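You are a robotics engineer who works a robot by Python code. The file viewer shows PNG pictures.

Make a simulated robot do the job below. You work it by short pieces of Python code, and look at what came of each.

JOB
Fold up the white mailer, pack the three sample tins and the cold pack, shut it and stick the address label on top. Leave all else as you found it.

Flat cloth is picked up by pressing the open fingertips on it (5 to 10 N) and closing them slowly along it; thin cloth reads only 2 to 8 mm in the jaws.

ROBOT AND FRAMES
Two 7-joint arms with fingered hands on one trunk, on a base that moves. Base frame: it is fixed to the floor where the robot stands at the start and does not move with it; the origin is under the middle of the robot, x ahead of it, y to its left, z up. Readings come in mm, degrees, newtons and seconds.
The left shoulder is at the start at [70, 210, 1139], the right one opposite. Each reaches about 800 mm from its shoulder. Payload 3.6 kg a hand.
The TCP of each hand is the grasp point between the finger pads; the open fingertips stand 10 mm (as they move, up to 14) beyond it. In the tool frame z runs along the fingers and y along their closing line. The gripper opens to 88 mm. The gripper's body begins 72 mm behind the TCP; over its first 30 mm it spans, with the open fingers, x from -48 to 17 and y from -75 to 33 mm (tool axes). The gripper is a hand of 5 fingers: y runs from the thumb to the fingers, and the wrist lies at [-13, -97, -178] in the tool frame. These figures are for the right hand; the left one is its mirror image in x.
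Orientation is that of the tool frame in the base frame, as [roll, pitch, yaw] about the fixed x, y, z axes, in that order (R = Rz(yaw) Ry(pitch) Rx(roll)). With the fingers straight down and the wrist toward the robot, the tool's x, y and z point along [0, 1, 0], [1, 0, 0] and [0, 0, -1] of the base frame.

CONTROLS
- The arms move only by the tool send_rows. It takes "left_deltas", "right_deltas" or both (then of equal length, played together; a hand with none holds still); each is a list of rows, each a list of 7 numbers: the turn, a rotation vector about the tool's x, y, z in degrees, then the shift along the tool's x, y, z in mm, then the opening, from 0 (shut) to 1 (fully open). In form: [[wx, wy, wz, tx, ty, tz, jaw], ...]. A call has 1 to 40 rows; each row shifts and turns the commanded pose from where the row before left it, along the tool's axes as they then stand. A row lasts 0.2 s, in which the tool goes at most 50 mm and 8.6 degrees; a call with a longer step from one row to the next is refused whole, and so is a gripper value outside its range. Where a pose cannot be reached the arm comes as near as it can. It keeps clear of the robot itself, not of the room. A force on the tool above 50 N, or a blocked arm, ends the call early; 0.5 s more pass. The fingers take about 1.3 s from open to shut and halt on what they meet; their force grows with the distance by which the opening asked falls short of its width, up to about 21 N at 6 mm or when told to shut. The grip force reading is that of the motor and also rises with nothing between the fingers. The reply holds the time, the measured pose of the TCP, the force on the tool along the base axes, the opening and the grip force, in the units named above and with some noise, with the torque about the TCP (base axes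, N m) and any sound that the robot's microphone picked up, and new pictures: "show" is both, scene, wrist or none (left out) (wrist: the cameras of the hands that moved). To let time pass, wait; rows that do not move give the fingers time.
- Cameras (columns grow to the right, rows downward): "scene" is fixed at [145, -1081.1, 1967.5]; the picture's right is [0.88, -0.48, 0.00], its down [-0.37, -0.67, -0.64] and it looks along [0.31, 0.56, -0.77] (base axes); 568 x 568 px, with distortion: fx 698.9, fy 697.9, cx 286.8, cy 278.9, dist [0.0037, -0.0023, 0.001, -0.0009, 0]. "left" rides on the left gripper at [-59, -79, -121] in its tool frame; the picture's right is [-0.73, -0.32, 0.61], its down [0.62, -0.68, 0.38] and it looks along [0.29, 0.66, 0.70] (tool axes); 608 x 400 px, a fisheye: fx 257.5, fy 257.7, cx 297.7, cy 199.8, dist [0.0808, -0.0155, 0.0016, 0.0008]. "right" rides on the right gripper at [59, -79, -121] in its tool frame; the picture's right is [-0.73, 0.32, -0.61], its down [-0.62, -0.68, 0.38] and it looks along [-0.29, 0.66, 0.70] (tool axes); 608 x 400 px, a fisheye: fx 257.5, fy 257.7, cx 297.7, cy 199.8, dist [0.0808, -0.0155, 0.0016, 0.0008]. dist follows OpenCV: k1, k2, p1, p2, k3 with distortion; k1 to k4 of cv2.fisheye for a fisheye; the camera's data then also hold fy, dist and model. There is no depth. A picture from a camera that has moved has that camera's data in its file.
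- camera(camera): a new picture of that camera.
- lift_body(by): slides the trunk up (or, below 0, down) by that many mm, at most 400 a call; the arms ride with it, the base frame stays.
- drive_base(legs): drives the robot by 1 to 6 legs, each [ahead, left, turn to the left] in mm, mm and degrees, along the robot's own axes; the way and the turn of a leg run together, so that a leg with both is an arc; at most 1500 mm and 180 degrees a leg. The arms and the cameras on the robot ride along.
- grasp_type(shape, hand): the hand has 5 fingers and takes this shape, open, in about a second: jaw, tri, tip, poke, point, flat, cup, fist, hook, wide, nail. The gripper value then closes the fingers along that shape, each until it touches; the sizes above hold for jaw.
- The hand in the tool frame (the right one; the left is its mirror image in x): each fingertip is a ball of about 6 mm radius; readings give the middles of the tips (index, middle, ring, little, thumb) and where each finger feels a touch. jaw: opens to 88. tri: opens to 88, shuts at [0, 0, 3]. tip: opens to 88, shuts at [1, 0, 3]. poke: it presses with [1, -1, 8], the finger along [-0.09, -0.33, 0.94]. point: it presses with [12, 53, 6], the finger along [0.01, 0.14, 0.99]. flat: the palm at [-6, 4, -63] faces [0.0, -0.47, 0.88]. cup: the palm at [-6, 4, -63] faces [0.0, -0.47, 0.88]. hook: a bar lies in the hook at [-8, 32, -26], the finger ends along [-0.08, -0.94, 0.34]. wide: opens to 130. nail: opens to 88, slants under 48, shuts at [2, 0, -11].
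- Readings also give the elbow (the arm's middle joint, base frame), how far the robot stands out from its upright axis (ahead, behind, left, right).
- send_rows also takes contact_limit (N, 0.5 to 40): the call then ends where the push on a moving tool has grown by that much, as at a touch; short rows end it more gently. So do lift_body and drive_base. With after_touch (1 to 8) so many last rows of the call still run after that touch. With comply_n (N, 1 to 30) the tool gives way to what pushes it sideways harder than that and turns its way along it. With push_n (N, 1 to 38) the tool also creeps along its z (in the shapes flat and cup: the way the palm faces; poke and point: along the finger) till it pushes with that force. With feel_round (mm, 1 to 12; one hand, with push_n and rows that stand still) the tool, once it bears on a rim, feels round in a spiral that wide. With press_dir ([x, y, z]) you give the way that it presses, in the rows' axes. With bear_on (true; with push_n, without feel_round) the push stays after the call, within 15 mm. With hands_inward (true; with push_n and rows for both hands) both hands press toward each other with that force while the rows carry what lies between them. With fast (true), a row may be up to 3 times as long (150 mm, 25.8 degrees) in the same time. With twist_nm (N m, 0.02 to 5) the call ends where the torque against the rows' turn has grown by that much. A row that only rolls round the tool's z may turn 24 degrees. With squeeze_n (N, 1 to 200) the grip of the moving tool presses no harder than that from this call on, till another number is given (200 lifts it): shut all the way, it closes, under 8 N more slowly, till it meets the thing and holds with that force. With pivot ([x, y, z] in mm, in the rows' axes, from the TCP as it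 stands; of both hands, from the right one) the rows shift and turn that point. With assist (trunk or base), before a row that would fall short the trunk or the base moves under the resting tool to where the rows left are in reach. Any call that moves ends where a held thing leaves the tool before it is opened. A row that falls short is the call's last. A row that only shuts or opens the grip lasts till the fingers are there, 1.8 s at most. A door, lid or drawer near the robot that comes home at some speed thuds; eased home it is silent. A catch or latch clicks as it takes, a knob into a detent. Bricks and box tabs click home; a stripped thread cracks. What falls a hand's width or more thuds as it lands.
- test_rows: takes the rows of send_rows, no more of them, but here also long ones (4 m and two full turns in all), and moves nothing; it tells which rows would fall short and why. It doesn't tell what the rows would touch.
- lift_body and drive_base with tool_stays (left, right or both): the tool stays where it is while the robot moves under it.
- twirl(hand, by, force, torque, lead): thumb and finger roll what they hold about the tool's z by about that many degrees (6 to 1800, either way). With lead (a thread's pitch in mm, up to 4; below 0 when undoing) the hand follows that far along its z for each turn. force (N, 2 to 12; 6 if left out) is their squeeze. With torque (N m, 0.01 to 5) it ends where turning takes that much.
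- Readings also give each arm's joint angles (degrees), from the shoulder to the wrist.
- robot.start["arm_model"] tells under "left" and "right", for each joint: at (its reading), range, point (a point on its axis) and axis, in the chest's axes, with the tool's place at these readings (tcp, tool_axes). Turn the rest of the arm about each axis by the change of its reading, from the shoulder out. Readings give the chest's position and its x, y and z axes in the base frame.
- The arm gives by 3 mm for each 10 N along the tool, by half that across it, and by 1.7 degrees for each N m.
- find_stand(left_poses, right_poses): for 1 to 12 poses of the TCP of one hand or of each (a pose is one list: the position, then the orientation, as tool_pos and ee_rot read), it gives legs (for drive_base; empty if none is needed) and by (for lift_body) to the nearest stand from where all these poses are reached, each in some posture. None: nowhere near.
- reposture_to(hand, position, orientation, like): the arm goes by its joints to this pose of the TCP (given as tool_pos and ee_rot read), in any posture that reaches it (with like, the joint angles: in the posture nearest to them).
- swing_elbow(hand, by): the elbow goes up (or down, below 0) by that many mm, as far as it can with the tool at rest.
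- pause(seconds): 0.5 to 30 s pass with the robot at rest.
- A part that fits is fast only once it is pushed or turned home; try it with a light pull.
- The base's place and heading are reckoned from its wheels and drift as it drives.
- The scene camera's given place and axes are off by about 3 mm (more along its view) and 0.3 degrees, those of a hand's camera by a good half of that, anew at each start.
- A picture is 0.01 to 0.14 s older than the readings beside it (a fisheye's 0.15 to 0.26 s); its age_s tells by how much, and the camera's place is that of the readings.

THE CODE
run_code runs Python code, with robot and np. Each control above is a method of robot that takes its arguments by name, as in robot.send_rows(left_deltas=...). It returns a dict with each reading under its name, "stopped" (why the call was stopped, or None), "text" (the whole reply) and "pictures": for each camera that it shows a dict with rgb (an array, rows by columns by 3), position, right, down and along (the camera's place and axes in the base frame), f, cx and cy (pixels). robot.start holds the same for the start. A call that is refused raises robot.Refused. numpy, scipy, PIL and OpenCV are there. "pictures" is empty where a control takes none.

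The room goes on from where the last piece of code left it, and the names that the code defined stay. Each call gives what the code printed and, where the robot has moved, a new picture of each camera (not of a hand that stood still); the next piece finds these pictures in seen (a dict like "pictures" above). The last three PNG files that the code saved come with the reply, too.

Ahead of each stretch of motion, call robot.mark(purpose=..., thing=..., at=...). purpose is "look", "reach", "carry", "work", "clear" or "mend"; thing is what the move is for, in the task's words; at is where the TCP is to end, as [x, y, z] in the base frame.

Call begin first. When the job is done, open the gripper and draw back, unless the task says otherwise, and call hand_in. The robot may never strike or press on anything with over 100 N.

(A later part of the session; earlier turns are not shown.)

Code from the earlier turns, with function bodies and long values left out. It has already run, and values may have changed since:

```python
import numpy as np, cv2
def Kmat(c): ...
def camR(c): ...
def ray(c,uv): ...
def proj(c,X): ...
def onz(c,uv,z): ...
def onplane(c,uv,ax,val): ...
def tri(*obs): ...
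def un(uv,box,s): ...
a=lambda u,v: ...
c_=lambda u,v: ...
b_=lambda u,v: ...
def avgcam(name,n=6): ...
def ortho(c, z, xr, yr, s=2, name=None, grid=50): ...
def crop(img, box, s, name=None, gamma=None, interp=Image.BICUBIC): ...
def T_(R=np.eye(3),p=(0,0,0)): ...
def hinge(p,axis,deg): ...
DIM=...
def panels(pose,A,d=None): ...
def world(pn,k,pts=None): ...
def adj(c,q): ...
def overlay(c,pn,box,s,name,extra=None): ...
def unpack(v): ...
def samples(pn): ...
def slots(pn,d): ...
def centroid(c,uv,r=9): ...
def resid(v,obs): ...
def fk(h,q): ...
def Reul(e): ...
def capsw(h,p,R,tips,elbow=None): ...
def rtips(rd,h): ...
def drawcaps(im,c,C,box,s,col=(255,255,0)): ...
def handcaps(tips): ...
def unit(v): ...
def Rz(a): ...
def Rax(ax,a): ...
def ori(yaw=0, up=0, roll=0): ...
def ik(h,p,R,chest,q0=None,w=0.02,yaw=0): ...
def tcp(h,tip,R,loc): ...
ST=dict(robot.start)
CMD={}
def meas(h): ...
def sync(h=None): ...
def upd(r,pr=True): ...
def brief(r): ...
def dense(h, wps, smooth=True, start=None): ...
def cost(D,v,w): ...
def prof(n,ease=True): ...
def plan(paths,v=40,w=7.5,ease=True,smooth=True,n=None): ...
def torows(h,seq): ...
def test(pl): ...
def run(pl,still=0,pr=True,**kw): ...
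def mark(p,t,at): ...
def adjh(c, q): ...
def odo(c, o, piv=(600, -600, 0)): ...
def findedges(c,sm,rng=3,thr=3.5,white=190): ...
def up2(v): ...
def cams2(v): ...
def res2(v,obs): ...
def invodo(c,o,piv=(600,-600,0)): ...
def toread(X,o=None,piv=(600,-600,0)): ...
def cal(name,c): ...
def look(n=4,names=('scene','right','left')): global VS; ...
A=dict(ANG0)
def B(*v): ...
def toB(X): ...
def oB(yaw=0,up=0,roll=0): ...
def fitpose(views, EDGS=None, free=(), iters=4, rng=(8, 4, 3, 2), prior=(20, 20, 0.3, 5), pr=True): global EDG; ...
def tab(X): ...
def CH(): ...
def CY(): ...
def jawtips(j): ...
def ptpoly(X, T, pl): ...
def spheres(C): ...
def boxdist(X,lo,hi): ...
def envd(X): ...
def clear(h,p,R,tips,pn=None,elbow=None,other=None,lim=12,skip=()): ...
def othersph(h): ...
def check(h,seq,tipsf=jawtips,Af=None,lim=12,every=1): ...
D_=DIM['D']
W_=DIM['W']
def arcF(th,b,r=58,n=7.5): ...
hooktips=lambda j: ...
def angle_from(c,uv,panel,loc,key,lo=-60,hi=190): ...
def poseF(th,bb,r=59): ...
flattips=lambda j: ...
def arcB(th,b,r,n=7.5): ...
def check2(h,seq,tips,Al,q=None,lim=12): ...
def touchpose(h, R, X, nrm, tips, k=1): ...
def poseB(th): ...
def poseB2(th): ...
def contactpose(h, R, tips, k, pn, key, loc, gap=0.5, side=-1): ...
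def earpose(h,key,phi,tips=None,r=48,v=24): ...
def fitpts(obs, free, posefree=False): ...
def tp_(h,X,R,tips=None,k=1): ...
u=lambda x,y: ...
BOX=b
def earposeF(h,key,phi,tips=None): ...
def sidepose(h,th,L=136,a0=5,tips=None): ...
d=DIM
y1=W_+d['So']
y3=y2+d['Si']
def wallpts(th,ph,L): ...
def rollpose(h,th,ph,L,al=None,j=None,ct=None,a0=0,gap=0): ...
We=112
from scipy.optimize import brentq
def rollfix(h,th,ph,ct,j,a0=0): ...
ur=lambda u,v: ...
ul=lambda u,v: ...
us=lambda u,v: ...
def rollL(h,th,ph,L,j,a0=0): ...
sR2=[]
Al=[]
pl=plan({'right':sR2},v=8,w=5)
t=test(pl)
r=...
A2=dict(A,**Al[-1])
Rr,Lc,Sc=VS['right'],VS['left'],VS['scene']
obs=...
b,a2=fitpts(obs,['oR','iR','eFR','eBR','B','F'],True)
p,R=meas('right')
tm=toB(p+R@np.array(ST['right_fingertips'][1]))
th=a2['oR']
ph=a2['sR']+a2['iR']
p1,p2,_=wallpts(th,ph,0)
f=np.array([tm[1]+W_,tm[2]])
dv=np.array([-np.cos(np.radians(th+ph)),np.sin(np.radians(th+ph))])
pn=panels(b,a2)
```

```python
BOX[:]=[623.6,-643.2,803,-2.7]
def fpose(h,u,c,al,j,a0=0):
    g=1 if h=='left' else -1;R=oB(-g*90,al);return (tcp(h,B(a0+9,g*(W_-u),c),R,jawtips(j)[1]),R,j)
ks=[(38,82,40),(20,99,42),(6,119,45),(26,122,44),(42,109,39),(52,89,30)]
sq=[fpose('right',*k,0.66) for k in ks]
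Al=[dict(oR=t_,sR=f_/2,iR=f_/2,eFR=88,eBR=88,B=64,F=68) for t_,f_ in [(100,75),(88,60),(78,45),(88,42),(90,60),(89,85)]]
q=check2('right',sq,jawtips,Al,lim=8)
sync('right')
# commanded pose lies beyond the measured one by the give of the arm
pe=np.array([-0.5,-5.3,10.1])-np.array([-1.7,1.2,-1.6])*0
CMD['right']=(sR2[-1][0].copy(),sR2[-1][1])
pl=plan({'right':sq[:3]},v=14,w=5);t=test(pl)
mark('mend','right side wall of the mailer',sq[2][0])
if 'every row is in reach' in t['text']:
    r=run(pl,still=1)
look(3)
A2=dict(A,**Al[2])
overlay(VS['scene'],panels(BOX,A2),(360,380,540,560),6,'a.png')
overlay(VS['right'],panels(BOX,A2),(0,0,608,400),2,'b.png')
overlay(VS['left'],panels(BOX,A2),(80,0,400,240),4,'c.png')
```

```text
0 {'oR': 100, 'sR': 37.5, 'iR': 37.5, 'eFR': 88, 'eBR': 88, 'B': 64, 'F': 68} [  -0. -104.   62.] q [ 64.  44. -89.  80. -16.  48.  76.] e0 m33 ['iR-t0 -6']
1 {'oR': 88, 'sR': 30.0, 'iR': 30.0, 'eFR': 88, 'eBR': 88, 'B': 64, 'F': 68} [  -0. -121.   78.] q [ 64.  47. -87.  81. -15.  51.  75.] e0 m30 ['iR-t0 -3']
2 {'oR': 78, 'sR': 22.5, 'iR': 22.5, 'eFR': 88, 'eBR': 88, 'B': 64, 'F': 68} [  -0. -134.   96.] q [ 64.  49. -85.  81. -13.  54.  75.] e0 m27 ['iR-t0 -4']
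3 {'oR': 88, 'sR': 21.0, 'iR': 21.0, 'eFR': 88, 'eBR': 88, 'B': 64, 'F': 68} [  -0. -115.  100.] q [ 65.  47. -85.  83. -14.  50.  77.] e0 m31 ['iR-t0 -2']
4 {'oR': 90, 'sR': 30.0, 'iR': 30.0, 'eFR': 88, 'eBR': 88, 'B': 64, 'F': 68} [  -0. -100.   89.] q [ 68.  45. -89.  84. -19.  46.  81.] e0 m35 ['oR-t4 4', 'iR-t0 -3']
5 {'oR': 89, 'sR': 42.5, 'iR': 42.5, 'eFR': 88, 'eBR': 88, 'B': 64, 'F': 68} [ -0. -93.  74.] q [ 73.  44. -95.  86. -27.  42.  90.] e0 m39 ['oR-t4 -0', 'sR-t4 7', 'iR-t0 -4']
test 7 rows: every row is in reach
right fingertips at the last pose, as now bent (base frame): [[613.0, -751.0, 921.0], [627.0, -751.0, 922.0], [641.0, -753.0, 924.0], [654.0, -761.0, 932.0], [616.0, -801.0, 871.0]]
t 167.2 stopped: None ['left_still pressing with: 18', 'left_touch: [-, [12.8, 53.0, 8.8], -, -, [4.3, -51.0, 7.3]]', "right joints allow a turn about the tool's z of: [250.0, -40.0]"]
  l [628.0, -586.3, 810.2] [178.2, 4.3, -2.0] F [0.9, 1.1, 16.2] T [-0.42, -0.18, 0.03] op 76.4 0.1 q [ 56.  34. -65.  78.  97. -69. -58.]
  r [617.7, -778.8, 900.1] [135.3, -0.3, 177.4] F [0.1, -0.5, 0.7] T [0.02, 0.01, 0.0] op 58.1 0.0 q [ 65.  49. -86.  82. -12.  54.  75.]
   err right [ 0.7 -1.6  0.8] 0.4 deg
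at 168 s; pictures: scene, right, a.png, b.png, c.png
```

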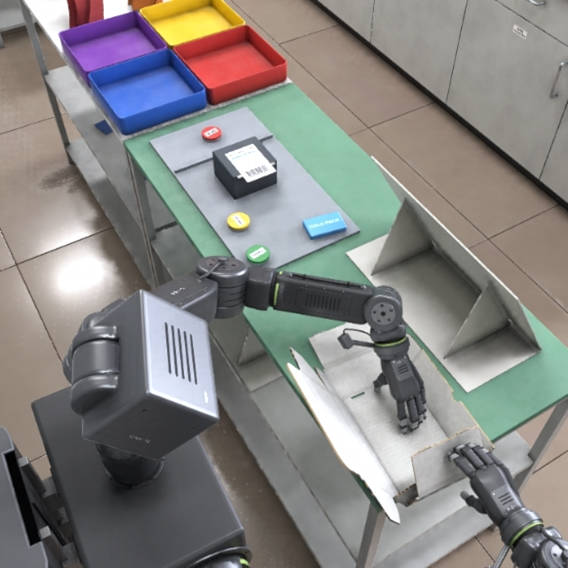

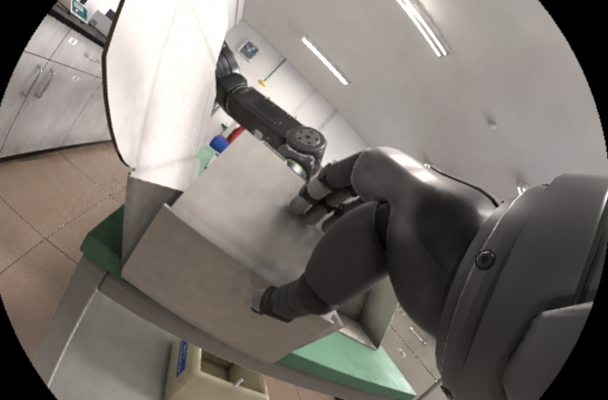

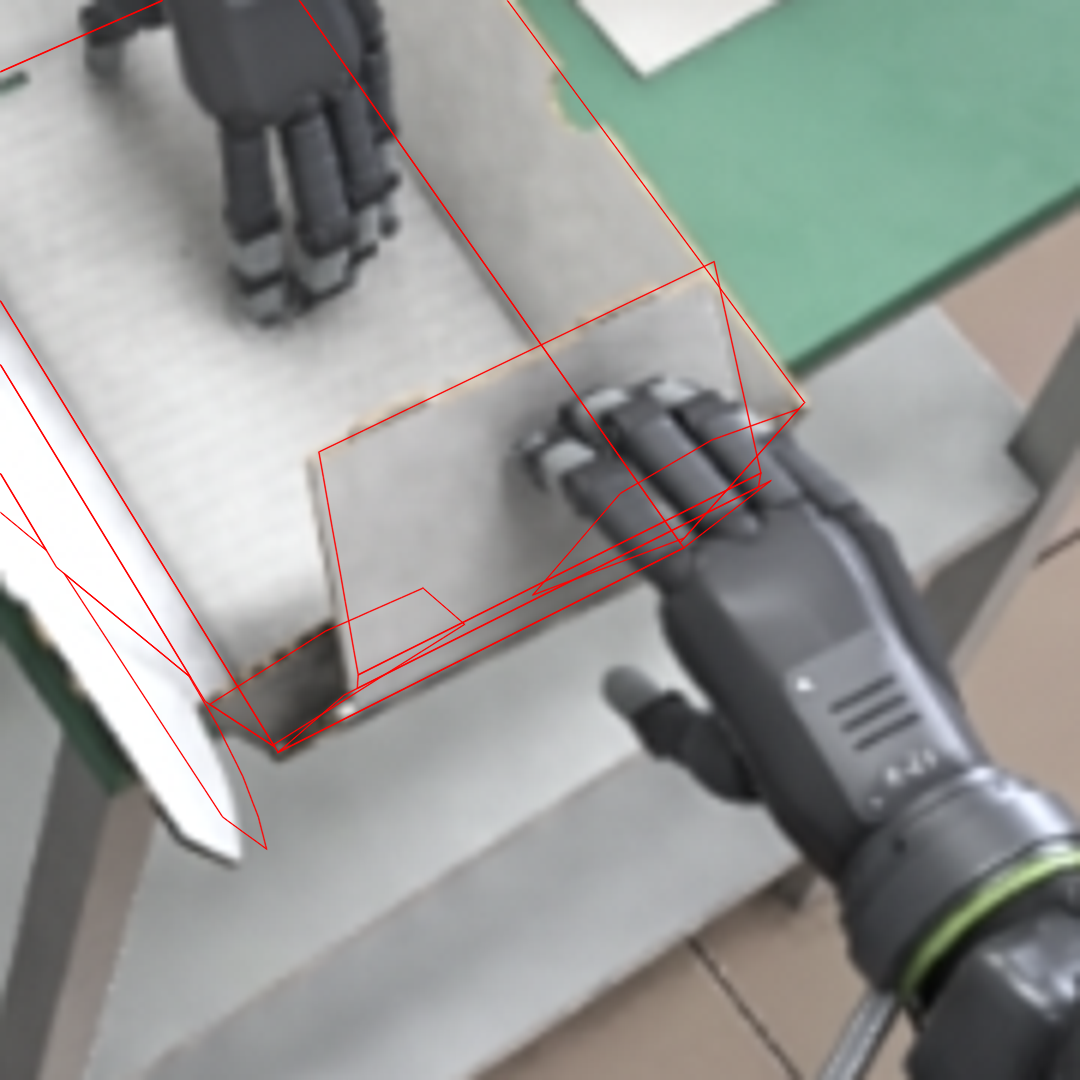

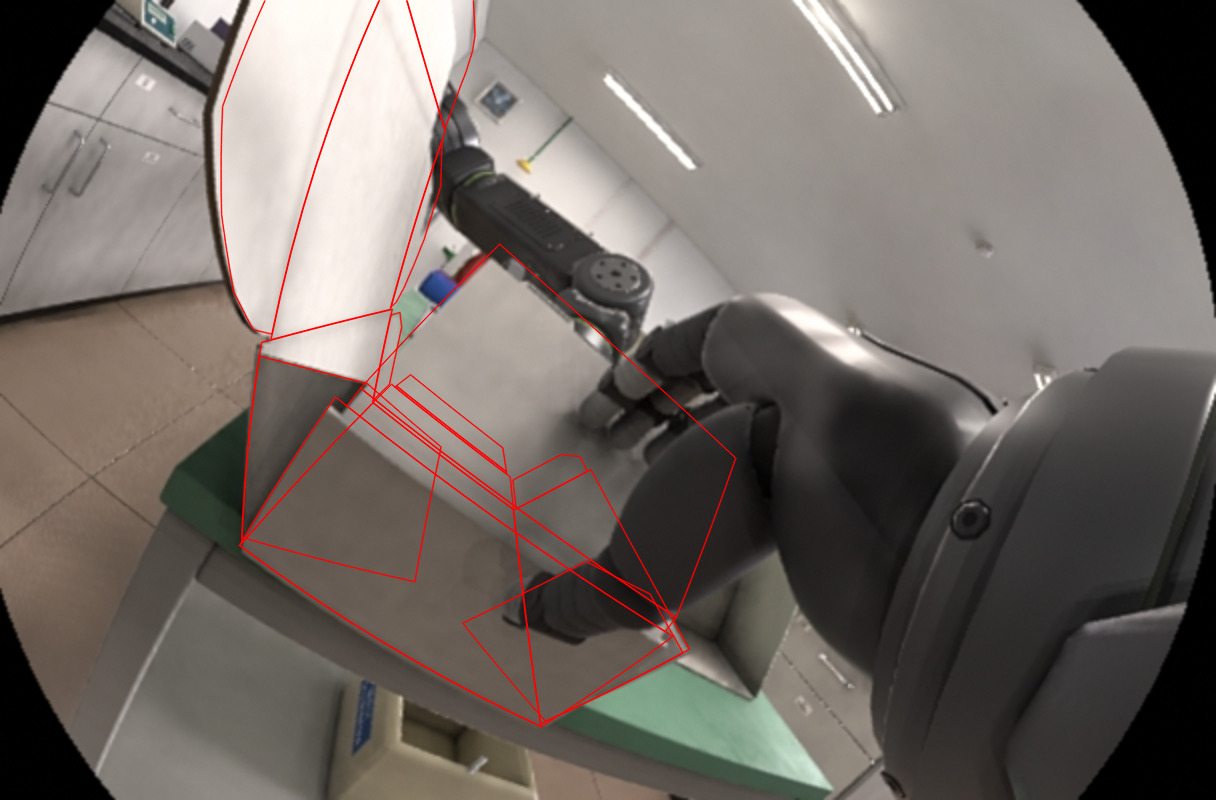

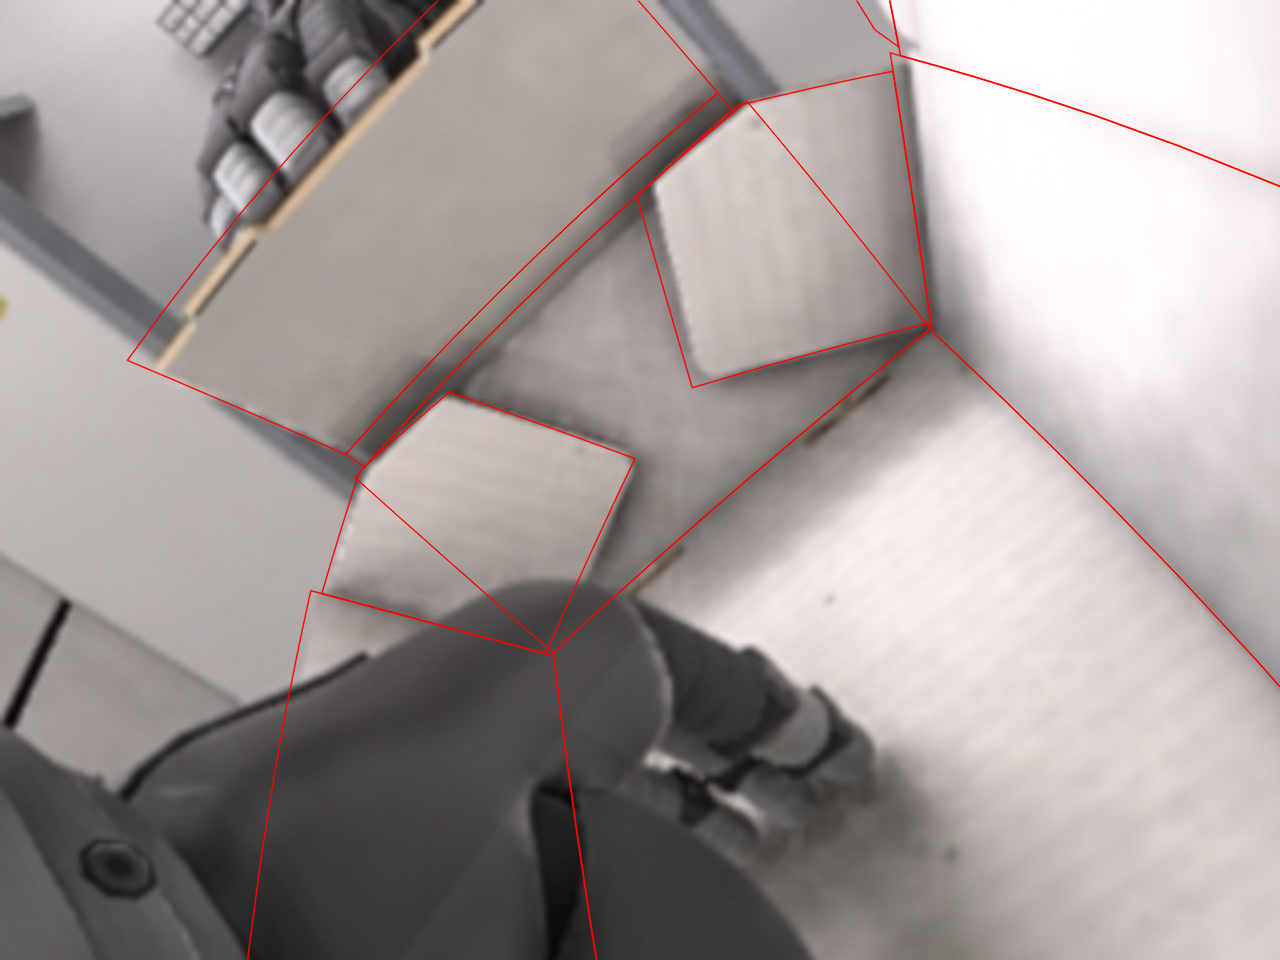

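```python
DIM['So']=72.8
def wallpts(th,ph,L):
    dv=lambda x:np.array([-np.cos(np.radians(x)),np.sin(np.radians(x))])
    p1=np.array([0,-1.2])+DIM['So']*dv(th);p2=p1+6.5*dv(th+ph/2);n=dv(th+ph-90)
    return p1,p2,p2+L*dv(th+ph)+7.8*n
A.update(oR=76,sR=25,iR=25,eFR=88,eBR=90,B=61.5,F=68)
sq=[];Al=[]
for th,ph,al in [(83,55,43),(87,66,37),(88,80,None),(88,94,None),(88,108,None)]:
    L=47
    if al: s=fpose('right',*wallpts(th,ph,L)[2],al,0.66);ct=0
    else: s,al,ct=rollL('right',th,ph,L,0.66)
    sq.append(s);Al.append(dict(oR=th,sR=ph/2,iR=ph/2));print(th,ph,round(al),round(ct),np.round(toB(s[0])),np.round(wallpts(th,ph,L)[2]))
q=check2('right',sq,jawtips,Al,lim=6)
sync('right');pl=plan({'right':sq[:4]},v=12,w=5);t=test(pl)
mark('work','right side wall of the mailer',sq[3][0])
if 'every row is in reach' in t['text']:
    r=run(pl,still=2)
look(3)
A2=dict(A,**Al[3])
overlay(VS['scene'],panels(BOX,A2),(360,380,540,560),6,'a.png')
overlay(VS['right'],panels(BOX,A2),(0,0,608,400),2,'b.png')
overlay(VS['left'],panels(BOX,A2),(80,0,400,240),4,'c.png')
```

```text
83 55 43 0 [  -0. -118.   93.] [ 23. 114.]
87 66 37 0 [  -0. -105.   87.] [ 38. 105.]
88 80 38 51 [ -0. -97.  75.] [46. 94.]
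88 94 33 43 [ -0. -95.  65.] [49. 82.]
88 108 33 32 [ -0. -94.  53.] [50. 70.]
0 {'oR': 83, 'sR': 27.5, 'iR': 27.5} [  -0. -118.   93.] q [ 65.  48. -87.  83. -14.  50.  76.] e0 m31 ['iR-t0 -1']
1 {'oR': 87, 'sR': 33.0, 'iR': 33.0} [  -0. -105.   87.] q [ 69.  46. -91.  85. -20.  45.  82.] e0 m36 ['iR-t0 -1']
2 {'oR': 88, 'sR': 40.0, 'iR': 40.0} [ -0. -97.  75.] q [ 67.  45. -89.  84. -19.  45.  81.] e0 m36 ['oR-t4 -0', 'iR-t0 -1']
3 {'oR': 88, 'sR': 47.0, 'iR': 47.0} [ -0. -95.  65.] q [ 69.  44. -92.  84. -24.  43.  85.] e0 m38 ['oR-t4 -0', 'iR-t0 -1']
4 {'oR': 88, 'sR': 54.0, 'iR': 54.0} [ -0. -94.  53.] q [ 68.  43. -92.  83. -24.  43.  84.] e0 m38 ['oR-t4 -0', 'iR-t0 -1']
test 6 rows: every row is in reach
right fingertips at the last pose, as now bent (base frame): [[615.0, -707.0, 883.0], [630.0, -706.0, 884.0], [643.0, -708.0, 887.0], [655.0, -714.0, 897.0], [617.0, -765.0, 845.0]]
t 171.9 stopped: None ['left_mean force: [0.59, 0.67, 17.39]', 'left_still pressing with: 18', 'left_touch: [-, [13.2, 53.7, 9.1], -, -, [4.1, -50.7, 6.4]]', 'right_mean force: [-0.39, 1.47, 7.39]', 'right_touch: [[5.2, 33.4, 8.2], [-7.1, 39.8, 10.6], -, -, -]', "right joints allow a turn about the tool's z of: [250.0, -70.0]"]
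  l [627.6, -586.3, 810.1] [178.1, 4.3, -2.0] F [0.9, -0.1, 17.7] T [-0.54, -0.21, 0.15] op 76.4 0.1 q [ 56.  34. -65.  78.  97. -69. -58.]
  r [618.5, -734.6, 871.4] [145.7, 0.1, 177.1] F [0.0, 2.3, 8.5] T [0.29, -0.03, 0.02] op 60.3 0.0 q [ 70.  44. -94.  85. -21.  42.  83.]
   err right [-0.4  3.3  3.1] 0.9 deg
at 172 s; pictures: scene, right, a.png, b.png, c.png
```

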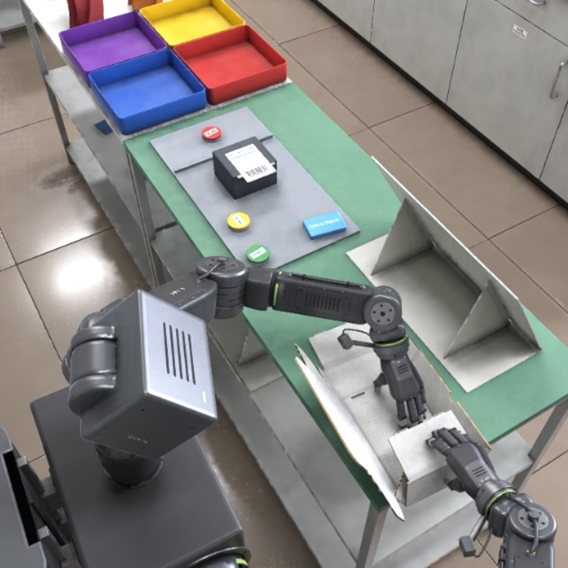

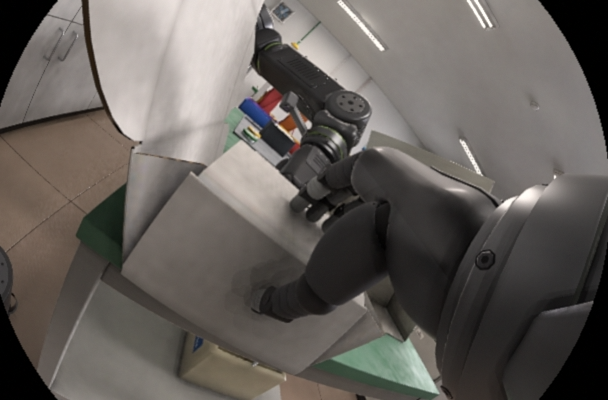

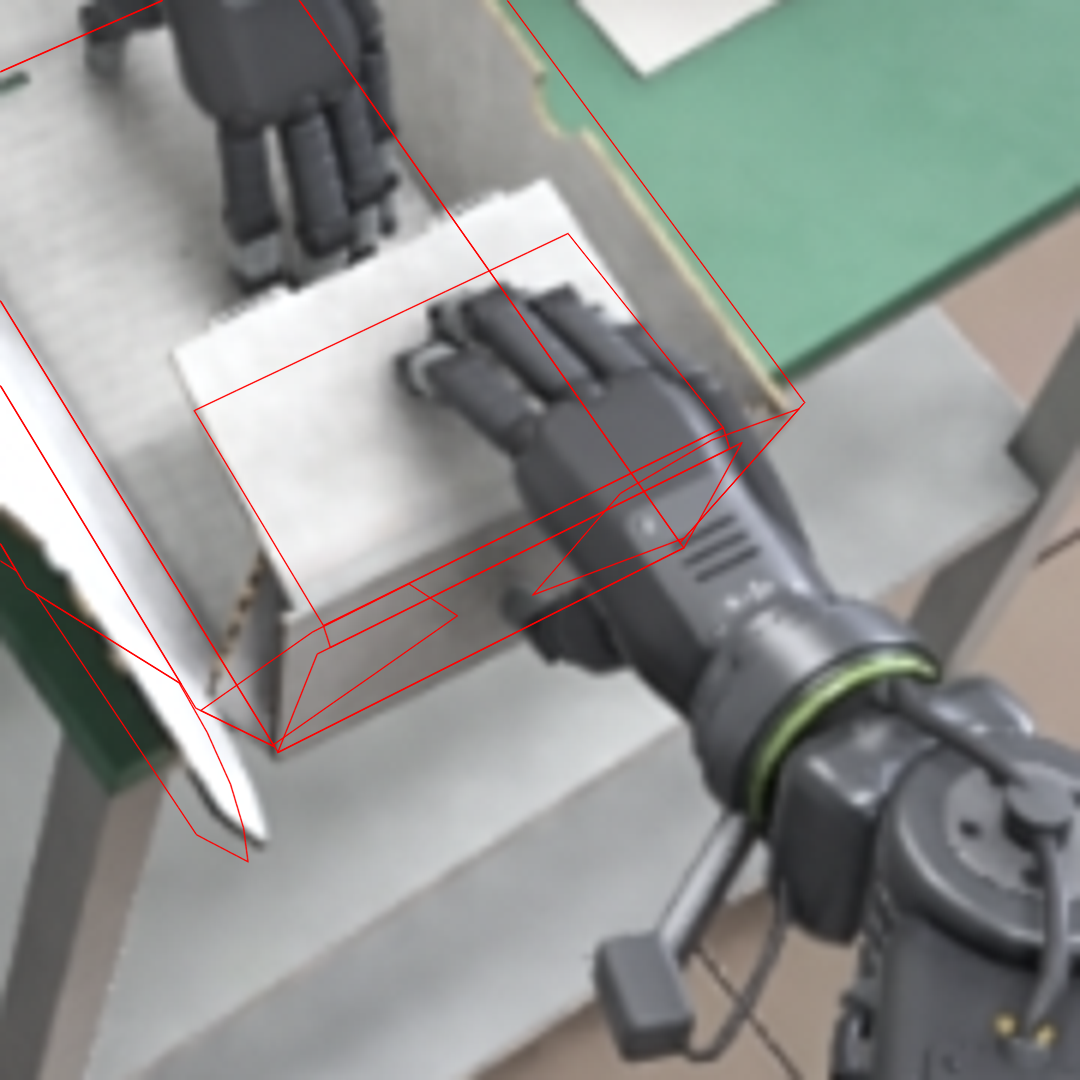

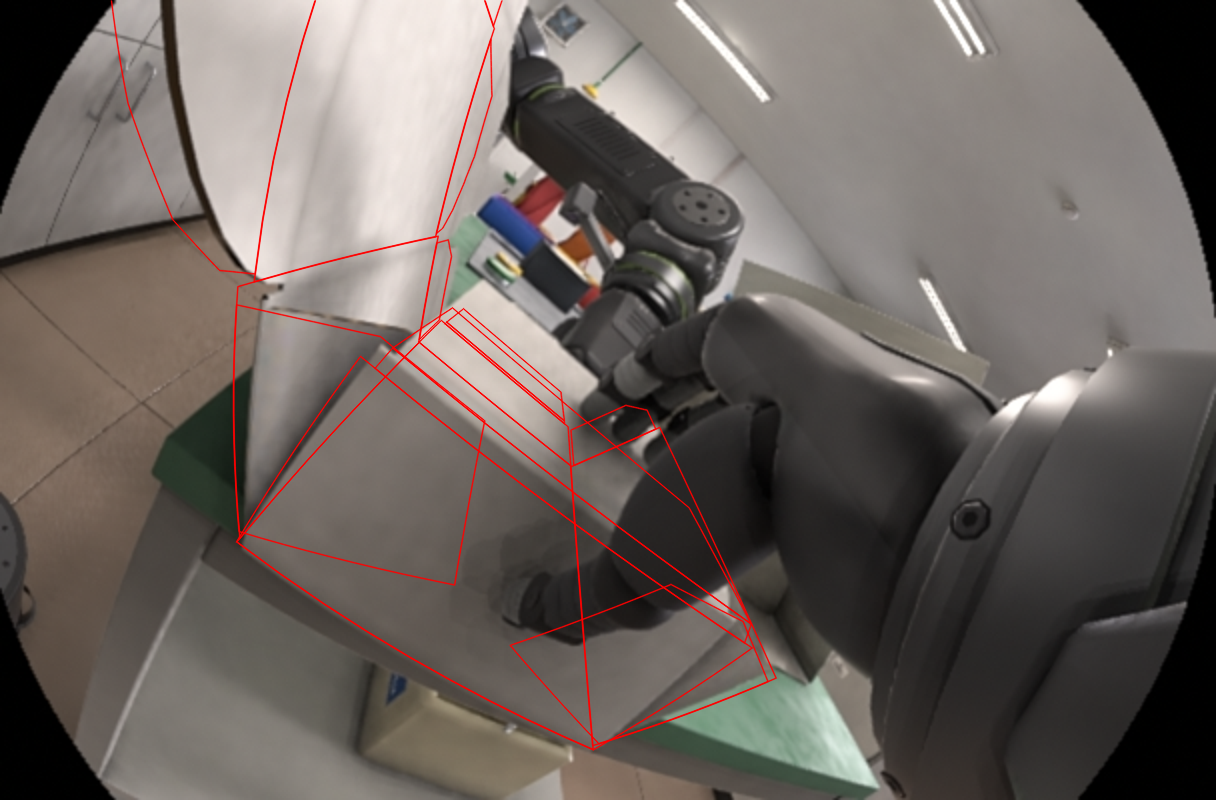

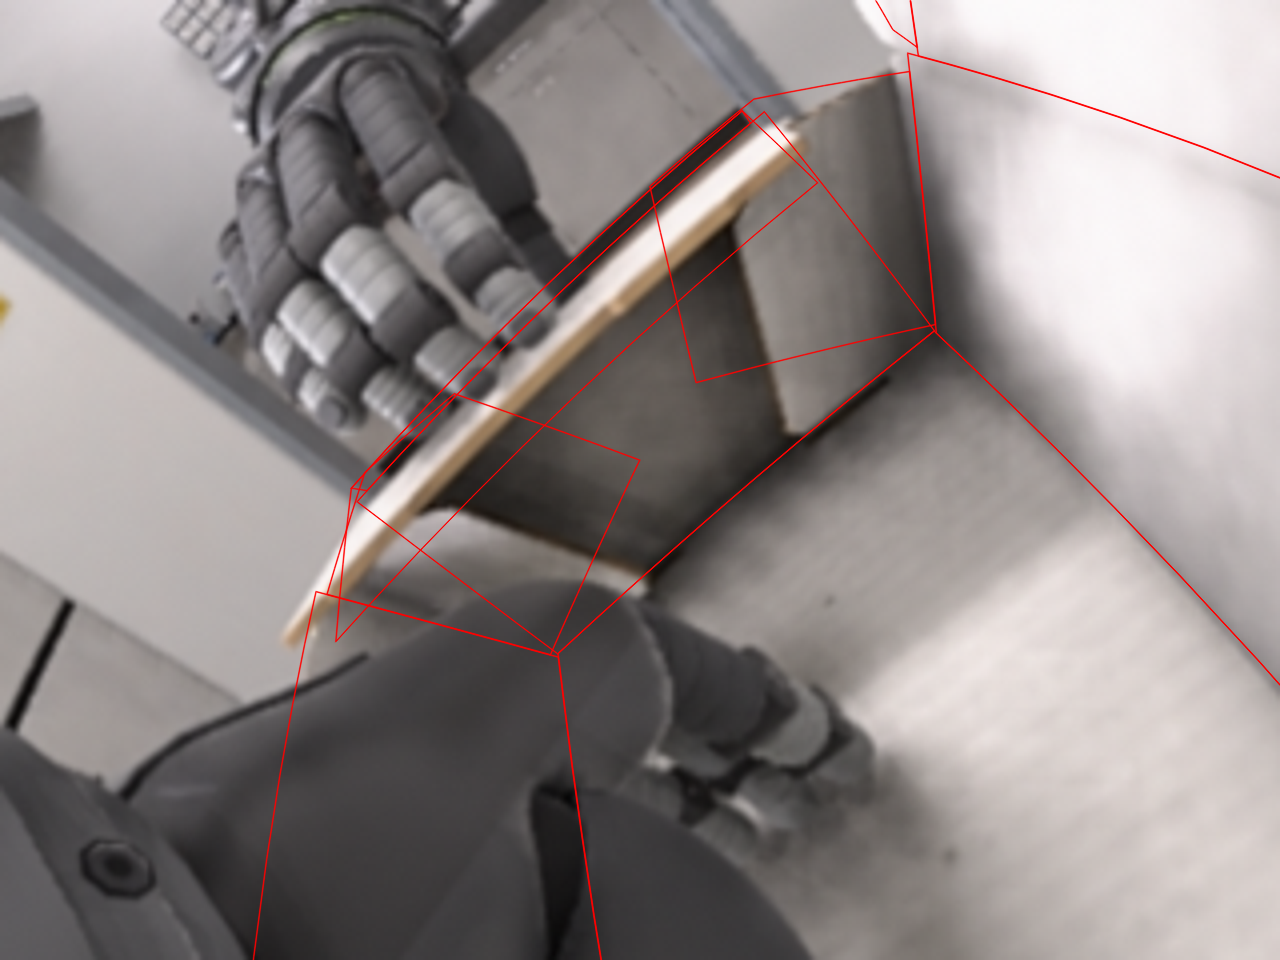

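```python
def uc(h,X):
    g=1 if h=='left' else -1;b=toB(X);return np.array([W_-g*b[1],b[2]])
def tipsuc(h):
    p,R=meas(h);return np.round([uc(h,p+R@t) for t in np.array(ST[h+'_fingertips'])],1)
print(tipsuc('right'))
p,R=CMD['right'];f0=uc('right',p+R@jawtips(0.66)[1]);print(f0)
s=fpose('right',f0[0]-12,f0[1]+1.5,41,0.66)
mark('work','right side wall of the mailer',s[0])
pl=plan({'right':[s]},v=5,w=3);r=run(pl,still=2)
print(tipsuc('right'))
def views(A2):
    look(3)
    overlay(VS['scene'],panels(BOX,A2),(360,380,540,560),6,'a.png')
    overlay(VS['right'],panels(BOX,A2),(60,60,460,400),3,'b.png')
    overlay(VS['left'],panels(BOX,A2),(80,0,400,240),4,'c.png')
views(dict(A,oR=92,sR=30,iR=50,B=67,F=73,eBR=100,eFR=100))
```

```text
[[53.3 86.1]
 [57.1 88. ]
 [52.1 88.9]
 [46.8 98. ]
 [-5.8 45.6]]
[49.3 82.3]
t 174.2 stopped: None ['left_mean force: [1.57, 0.68, 16.9]', 'left_still pressing with: 18', 'left_touch: [-, [13.2, 52.8, 8.2], -, -, [4.2, -50.6, 5.9]]', 'right_mean force: [0.97, 1.34, 7.98]', 'right_touch: [-, [-8.7, 33.3, 10.2], -, -, -]', "right joints allow a turn about the tool's z of: [250.0, -50.0]"]
  l [627.7, -586.5, 810.1] [178.1, 4.3, -2.0] F [0.5, 0.8, 17.0] T [-0.56, -0.16, 0.04] op 76.3 0.1 q [ 56.  34. -65.  78.  97. -69. -58.]
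  r [618.8, -745.2, 867.8] [138.3, 0.2, 177.2] F [1.1, 1.4, 8.1] T [0.23, -0.06, -0.06] op 58.2 0.1 q [ 63.  44. -87.  80. -15.  48.  74.]
   err right [0.4 2.2 1.8] 0.7 deg
[[ 40.6  84.6]
 [ 39.2  83.6]
 [ 38.7  89. ]
 [ 32.3  97.4]
 [-13.2  38.5]]
at 175 s; pictures: scene, right, a.png, b.png, c.png
```

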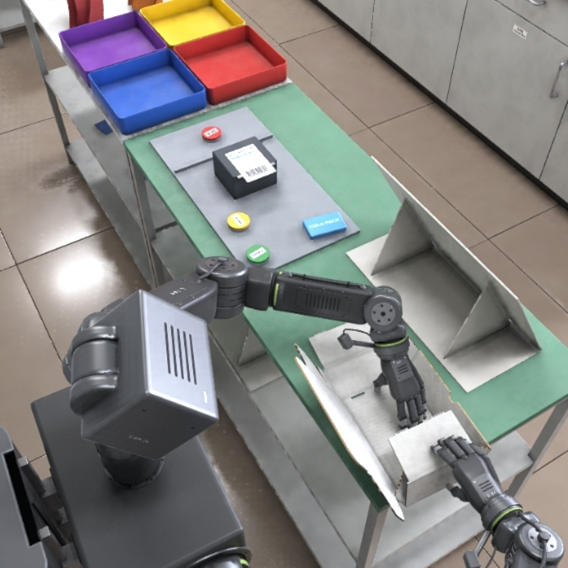

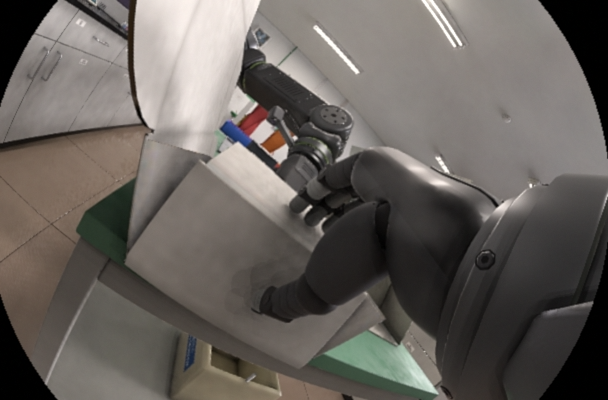

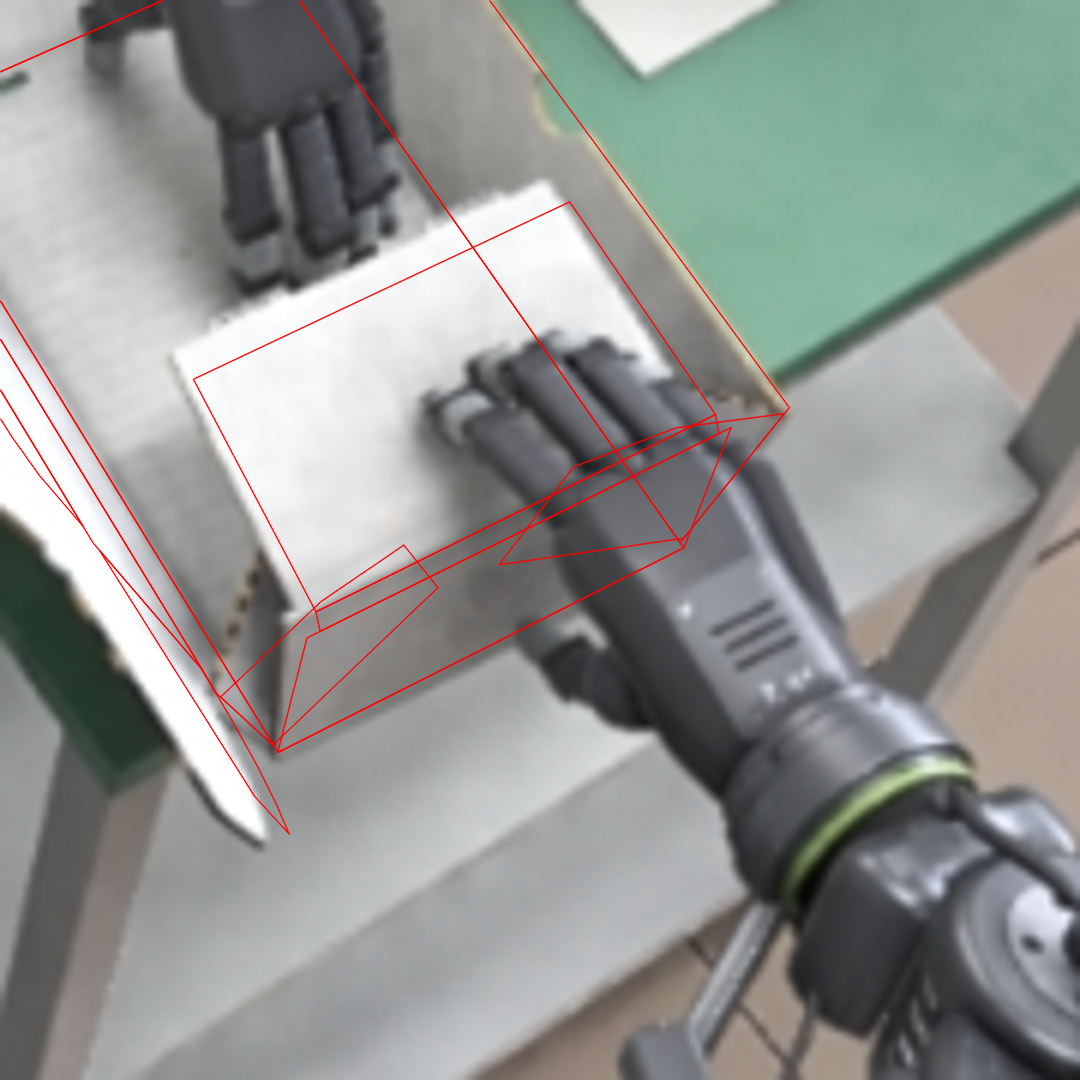

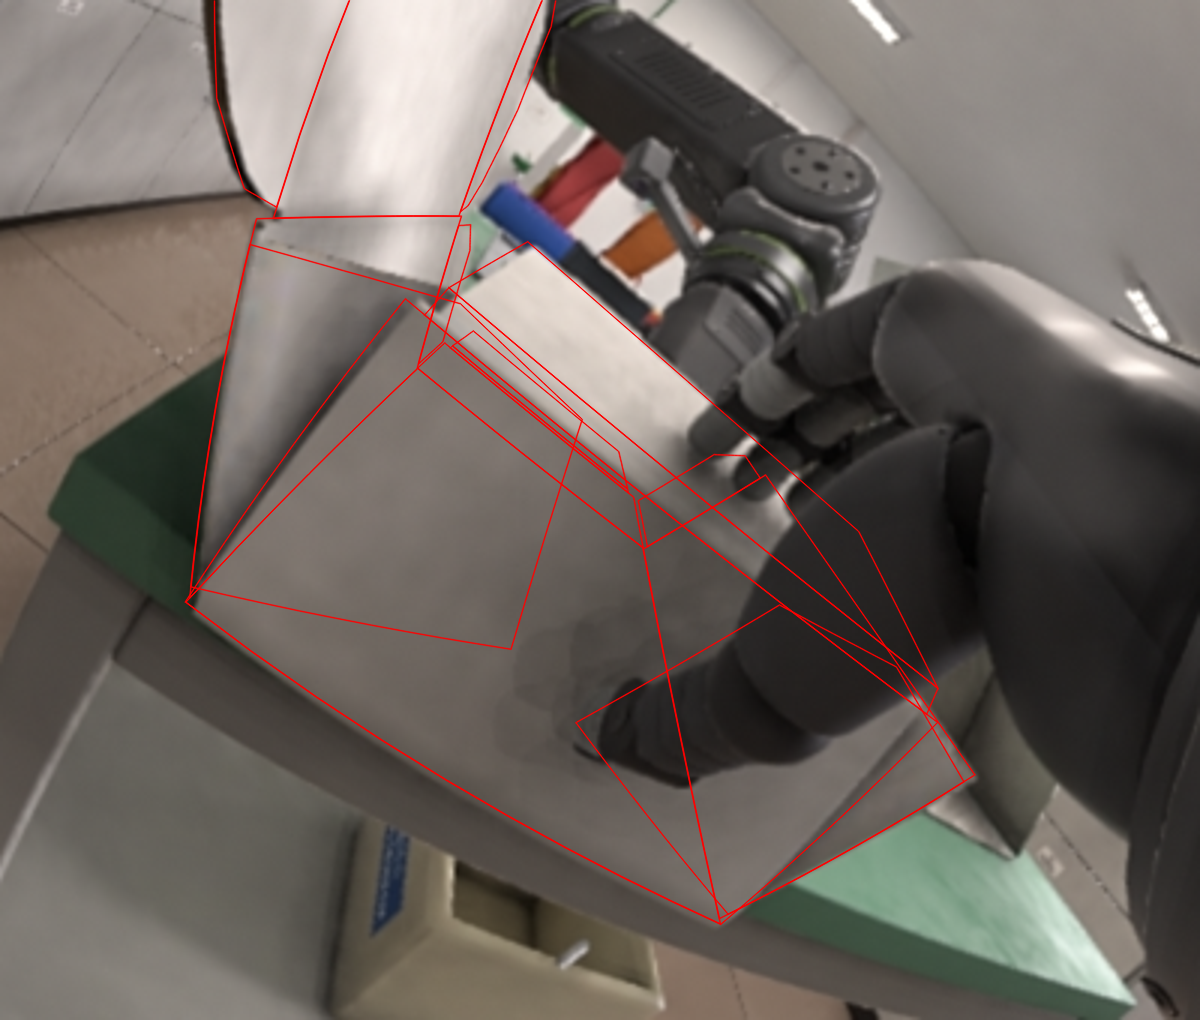

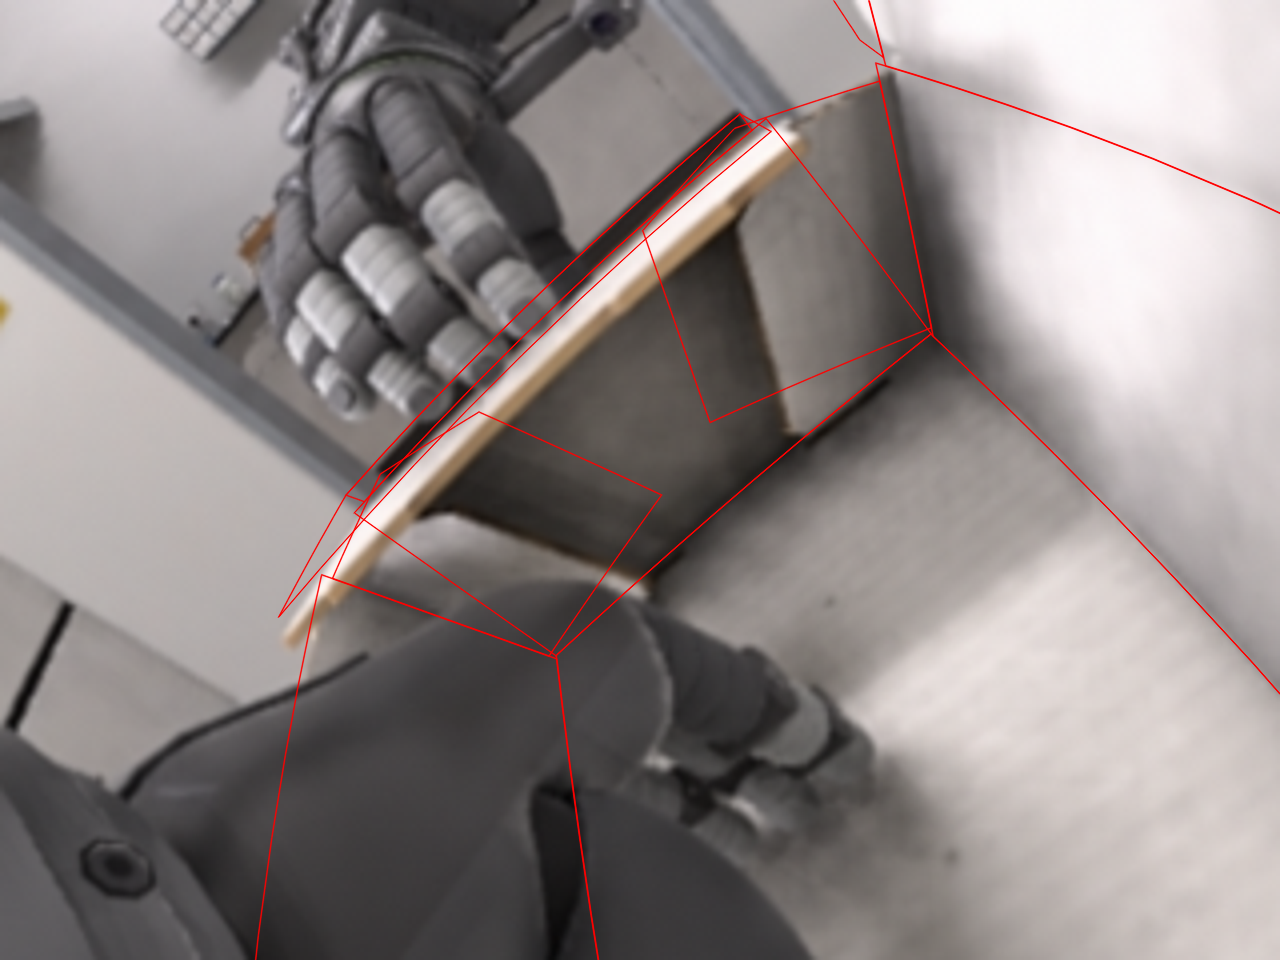

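```python
MIR=np.array([-1,1,1.])
def Wpose(yaw,up,roll,j,ph,L,th=90,Fa=90):
    R=oB(yaw,up,roll);tp=jawtips(j)*MIR;f=wallpts(th,ph,L)[2]
    p=B(0,-(W_-f[0]),f[1])-R@tp[4]
    X,rr,nm=spheres(capsw('left',p,R,jawtips(j)));Xb=np.array([toB(x) for x in X])
    m=np.array([n[0] in 'ft' and n not in('th','t4','flange') for n in nm])&(Xb[:,2]<69)&(Xb[:,1]>-111)
    if not m.any(): return None
    k=np.argmin(np.where(m,Xb[:,0]-rr,1e9));sh=71.2-(Xb[k,0]-rr[k])
    p=p+Rz(BOX[3])@np.array([sh,0,0]);return (p,R,j),Xb[k]+[sh,0,0],nm[k],sh
AU=dict(A,B=90,F=90,eBR=90,eFR=90,oR=90,lid=0)
res=[]
for yaw in (-35,-20,-5):
  for up in (-30,-20):
    for roll in (-30,0,30):
      for j in (0.7,1.0):
        w=Wpose(yaw,up,roll,j,75,40)
        if w is None: continue
        (p,R,j),cx,nm,sh=w
        q,e,mg,el=ik('left',p,R,CH(),ST['left_joint angles'],yaw=CY(),w=0.05)
        cl=clear('left',p,R,jawtips(j),panels(BOX,dict(AU,sR=37,iR=38)),el,None,10)
        print(yaw,up,roll,j,'thumb a %.0f'%sh,nm,np.round(cx),'e%.0f m%.0f'%(e,mg),np.round(q),np.round(toB(el)),cl)
```

```text
-35 -30 -30 0.7 thumb a 22 t1 [  77. -102.   54.] e0 m10 [ 82.   2. -93.  42. 111. -71.  15.] [-144.  153.  298.] ['F-t0 -3', 'tuck-forearm -25', 'eFR-t0 -3', 'oR-t0 -4', 'sR-t0 8', 'iR-t4 -2']
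-35 -30 -30 1.0 thumb a -1 t2 [  77. -103.   35.] e0 m13 [ 81.   5. -93.  50. 109. -68.  19.] [-144.  167.  293.] ['F-t1 -3', 'tuck-forearm -29', 'eFR-t1 -4', 'oR-t1 -5', 'iR-t4 -2']
-35 -30 0 0.7 thumb a 20 t1 [  77. -103.   57.] e0 m10 [  90.   -4. -106.   50.   98.  -71.   17.] [-143.  120.  335.] ['F-t0 -3', 'tuck-forearm -4', 'eFR-t0 -5', 'oR-t0 -7', 'sR-t0 7', 'iR-t4 -2']
-35 -30 0 1.0 thumb a -7 t2 [  77. -104.   46.] e0 m11 [  90.   -2. -106.   57.   96.  -70.   22.] [-142.  130.  336.] ['F-t1 -3', 'tuck-forearm -9', 'eFR-t1 -5', 'oR-t1 -6', 'iR-t4 -2']
-35 -30 30 0.7 thumb a 18 t1 [  77. -105.   61.] e0 m7 [  95.  -12. -116.   58.   82.  -74.   20.] [-151.   81.  354.] ['F-t0 -2', 'tuck-forearm -17', 'eFR-t0 -7', 'oR-t0 -6', 'sR-f0 8', 'iR-t4 -2', 'dR-cam 5']
-35 -30 30 1.0 thumb a -10 t2 [  77. -111.   55.] e0 m7 [  95.  -11. -117.   63.   82.  -74.   25.] [-151.   83.  358.] ['F-t1 -1', 'tuck-forearm -25', 'eFR-t1 -3', 'oR-t1 -5', 'iR-t4 -2', 'dR-cam -12']
-35 -20 -30 0.7 thumb a 17 t1 [  77. -106.   65.] e0 m18 [ 78.  12. -85.  60. 100. -63.  20.] [-149.  203.  282.] ['F-t0 -1', 'tuck-forearm -14', 'eFR-t0 -0', 'oR-t0 -3', 'sR-t0 -0', 'iR-t4 -2']
-35 -20 -30 1.0 thumb a -9 t2 [  77. -108.   50.] e0 m20 [ 77.  13. -85.  66.  97. -61.  24.] [-152.  211.  276.] ['F-t2 -0', 'tuck-forearm -21', 'eFR-t1 1', 'oR-t1 -1', 'sR-f0 8', 'iR-t4 -2']
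-35 -20 0 1.0 thumb a -13 t2 [  77. -108.   61.] e0 m15 [ 88.   6. -99.  73.  82. -66.  32.] [-141.  175.  327.] ['F-t2 -0', 'tuck-forearm -15', 'eFR-t1 -0', 'oR-t1 -2', 'sR-t1 6', 'iR-t4 -2']
-20 -30 -30 0.7 thumb a 18 t0 [  77. -100.   60.] e0 m17 [ 80.  11. -90.  58. 101. -64.  37.] [-147.  201.  291.] ['F-t0 -0', 'tuck-forearm -12', 'eFR-t0 8', 'oR-t0 9', 'iR-t4 -2']
-20 -30 -30 1.0 thumb a -2 t0 [  77. -107.   47.] e0 m18 [ 79.  12. -90.  62.  99. -63.  40.] [-149.  207.  285.] ['F-t0 -0', 'tuck-forearm -17', 'eFR-t0 2', 'oR-t0 3', 'iR-t4 -2']
-20 -30 0 0.7 thumb a 20 t0 [  77. -101.   58.] e0 m10 [  91.   -2. -107.   52.   98.  -71.   32.] [-142.  129.  339.] ['F-t0 -0', 'tuck-forearm -1', 'eFR-t0 8', 'oR-t0 9', 'iR-t4 -2']
-20 -30 0 1.0 thumb a -1 t0 [  77. -107.   44.] e0 m11 [  90.   -1. -107.   56.   96.  -70.   35.] [-141.  135.  337.] ['F-t0 -0', 'tuck-forearm -7', 'eFR-t0 3', 'oR-t0 4', 'iR-t4 -2']
-20 -30 30 0.7 thumb a 21 t0 [ 77. -99.  55.] e0 m3 [  94.  -16. -119.   46.   88.  -78.   26.] [-157.   59.  347.] ['F-t0 -0', 'tuck-forearm -14', 'eFR-t0 7', 'oR-f0 8', 'iR-t4 -2']
-20 -30 30 1.0 thumb a -0 t0 [  77. -106.   42.] e0 m3 [  94.  -16. -120.   50.   88.  -78.   29.] [-156.   62.  349.] ['F-t0 -0', 'tuck-forearm -19', 'eFR-t0 3', 'oR-t0 3', 'iR-t4 -2']
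-20 -20 -30 0.7 thumb a 11 t1 [ 77. -89.  65.] e0 m21 [ 75.  18. -82.  73.  86. -60.  44.] [-159.  236.  268.] ['F-t0 -3', 'tuck-forearm -15', 'eFR-t0 5', 'oR-t0 6', 'sR-t0 7', 'iR-t4 -2']
-20 -20 -30 1.0 thumb a -9 t0 [  77. -110.   62.] e0 m22 [ 73.  18. -81.  75.  84. -59.  46.] [-162.  238.  262.] ['F-t0 -0', 'lid-forearm 8', 'tuck-forearm -21', 'eFR-t0 1', 'oR-t0 2', 'sR-t0 10', 'iR-t4 -2']
-20 -20 0 1.0 thumb a -8 t0 [  77. -110.   60.] e0 m14 [  89.    7. -102.   72.   80.  -67.   47.] [-141.  176.  334.] ['F-t0 -0', 'tuck-forearm -12', 'eFR-t0 1', 'oR-t0 2', 'sR-f0 9', 'iR-t4 -2']
-20 -20 30 0.7 thumb a 15 t0 [  77. -101.   66.] e0 m7 [  97.  -10. -118.   64.   78.  -74.   42.] [-149.   91.  367.] ['F-t0 -0', 'tuck-forearm -15', 'eFR-t0 6', 'oR-t0 6', 'sR-t0 10', 'iR-t4 -2']
-20 -20 30 1.0 thumb a -8 t0 [  77. -108.   58.] e0 m7 [  98.  -10. -119.   67.   78.  -74.   45.] [-149.   91.  369.] ['F-t0 -0', 'tuck-forearm -21', 'eFR-t0 1', 'oR-t0 1', 'sR-f0 6', 'iR-t4 -2', 'dR-cam 3']
-5 -30 -30 0.7 thumb a 15 t2 [ 77. -57.  48.] e0 m19 [ 78.  18. -87.  71.  89. -62.  60.] [-156.  234.  281.] ['F-t2 -0', 'tuck-forearm -10', 'iR-t4 -2']
-5 -30 -30 1.0 thumb a -6 t2 [ 77. -60.  35.] e0 m20 [ 76.  19. -86.  74.  86. -61.  63.] [-159.  240.  274.] ['F-t2 -0', 'tuck-forearm -15', 'iR-t4 -2']
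-5 -30 0 0.7 thumb a 15 t0 [ 77. -85.  58.] e0 m10 [  92.    0. -109.   57.   97.  -71.   49.] [-141.  144.  346.] ['F-t0 -0', 'tuck-forearm 2', 'iR-t4 -2']
-5 -30 0 1.0 thumb a -7 t0 [ 77. -86.  44.] e0 m11 [  92.    2. -109.   61.   96.  -70.   52.] [-140.  152.  345.] ['F-t0 -0', 'tuck-forearm -4', 'iR-t4 -2']
-5 -30 30 0.7 thumb a 16 t0 [ 77. -84.  55.] e0 m0 [  94.  -20. -128.   37.  100.  -81.   33.] [-165.   40.  345.] ['F-t0 -0', 'tuck-forearm -12', 'iR-t4 -2']
-5 -30 30 1.0 thumb a -6 t0 [ 77. -84.  42.] e0 m0 [  94.  -18. -125.   44.   97.  -81.   37.] [-160.   51.  348.] ['F-t0 -0', 'tuck-forearm -16', 'eFR-f0 9', 'oR-f0 8', 'sR-f0 9', 'iR-t4 -2']
-5 -20 -30 0.7 thumb a 9 t1 [ 77. -71.  65.] e0 m20 [ 71.  22. -78.  83.  71. -61.  67.] [-170.  256.  253.] ['F-t1 -0', 'lid-forearm 6', 'tuck-forearm -25', 'iR-t4 -2']
-5 -20 -30 1.0 thumb a -15 t2 [ 77. -61.  50.] e0 m19 [ 69.  23. -77.  86.  69. -62.  69.] [-174.  261.  246.] ['F-t2 -0', 'lid-forearm -2', 'tuck-forearm -28', 'dL-forearm 5', 'iR-t4 -2']
-5 -20 0 1.0 thumb a -15 t0 [ 77. -86.  60.] e0 m13 [  92.    8. -105.   76.   80.  -68.   65.] [-141.  183.  347.] ['F-t0 -0', 'tuck-forearm -8', 'iR-t4 -2']
-5 -20 30 0.7 thumb a 10 t0 [ 77. -84.  66.] e0 m3 [  98.  -14. -123.   57.   87.  -78.   50.] [-154.   72.  371.] ['F-t0 -0', 'tuck-forearm -9', 'iR-t4 -2']
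-5 -20 30 1.0 thumb a -14 t0 [ 77. -85.  58.] e0 m4 [  99.  -13. -124.   61.   88.  -77.   54.] [-154.   76.  375.] ['F-t0 -0', 'tuck-forearm -16', 'iR-t4 -2']
at 175 s; pictures: none, as the robot has not moved
```

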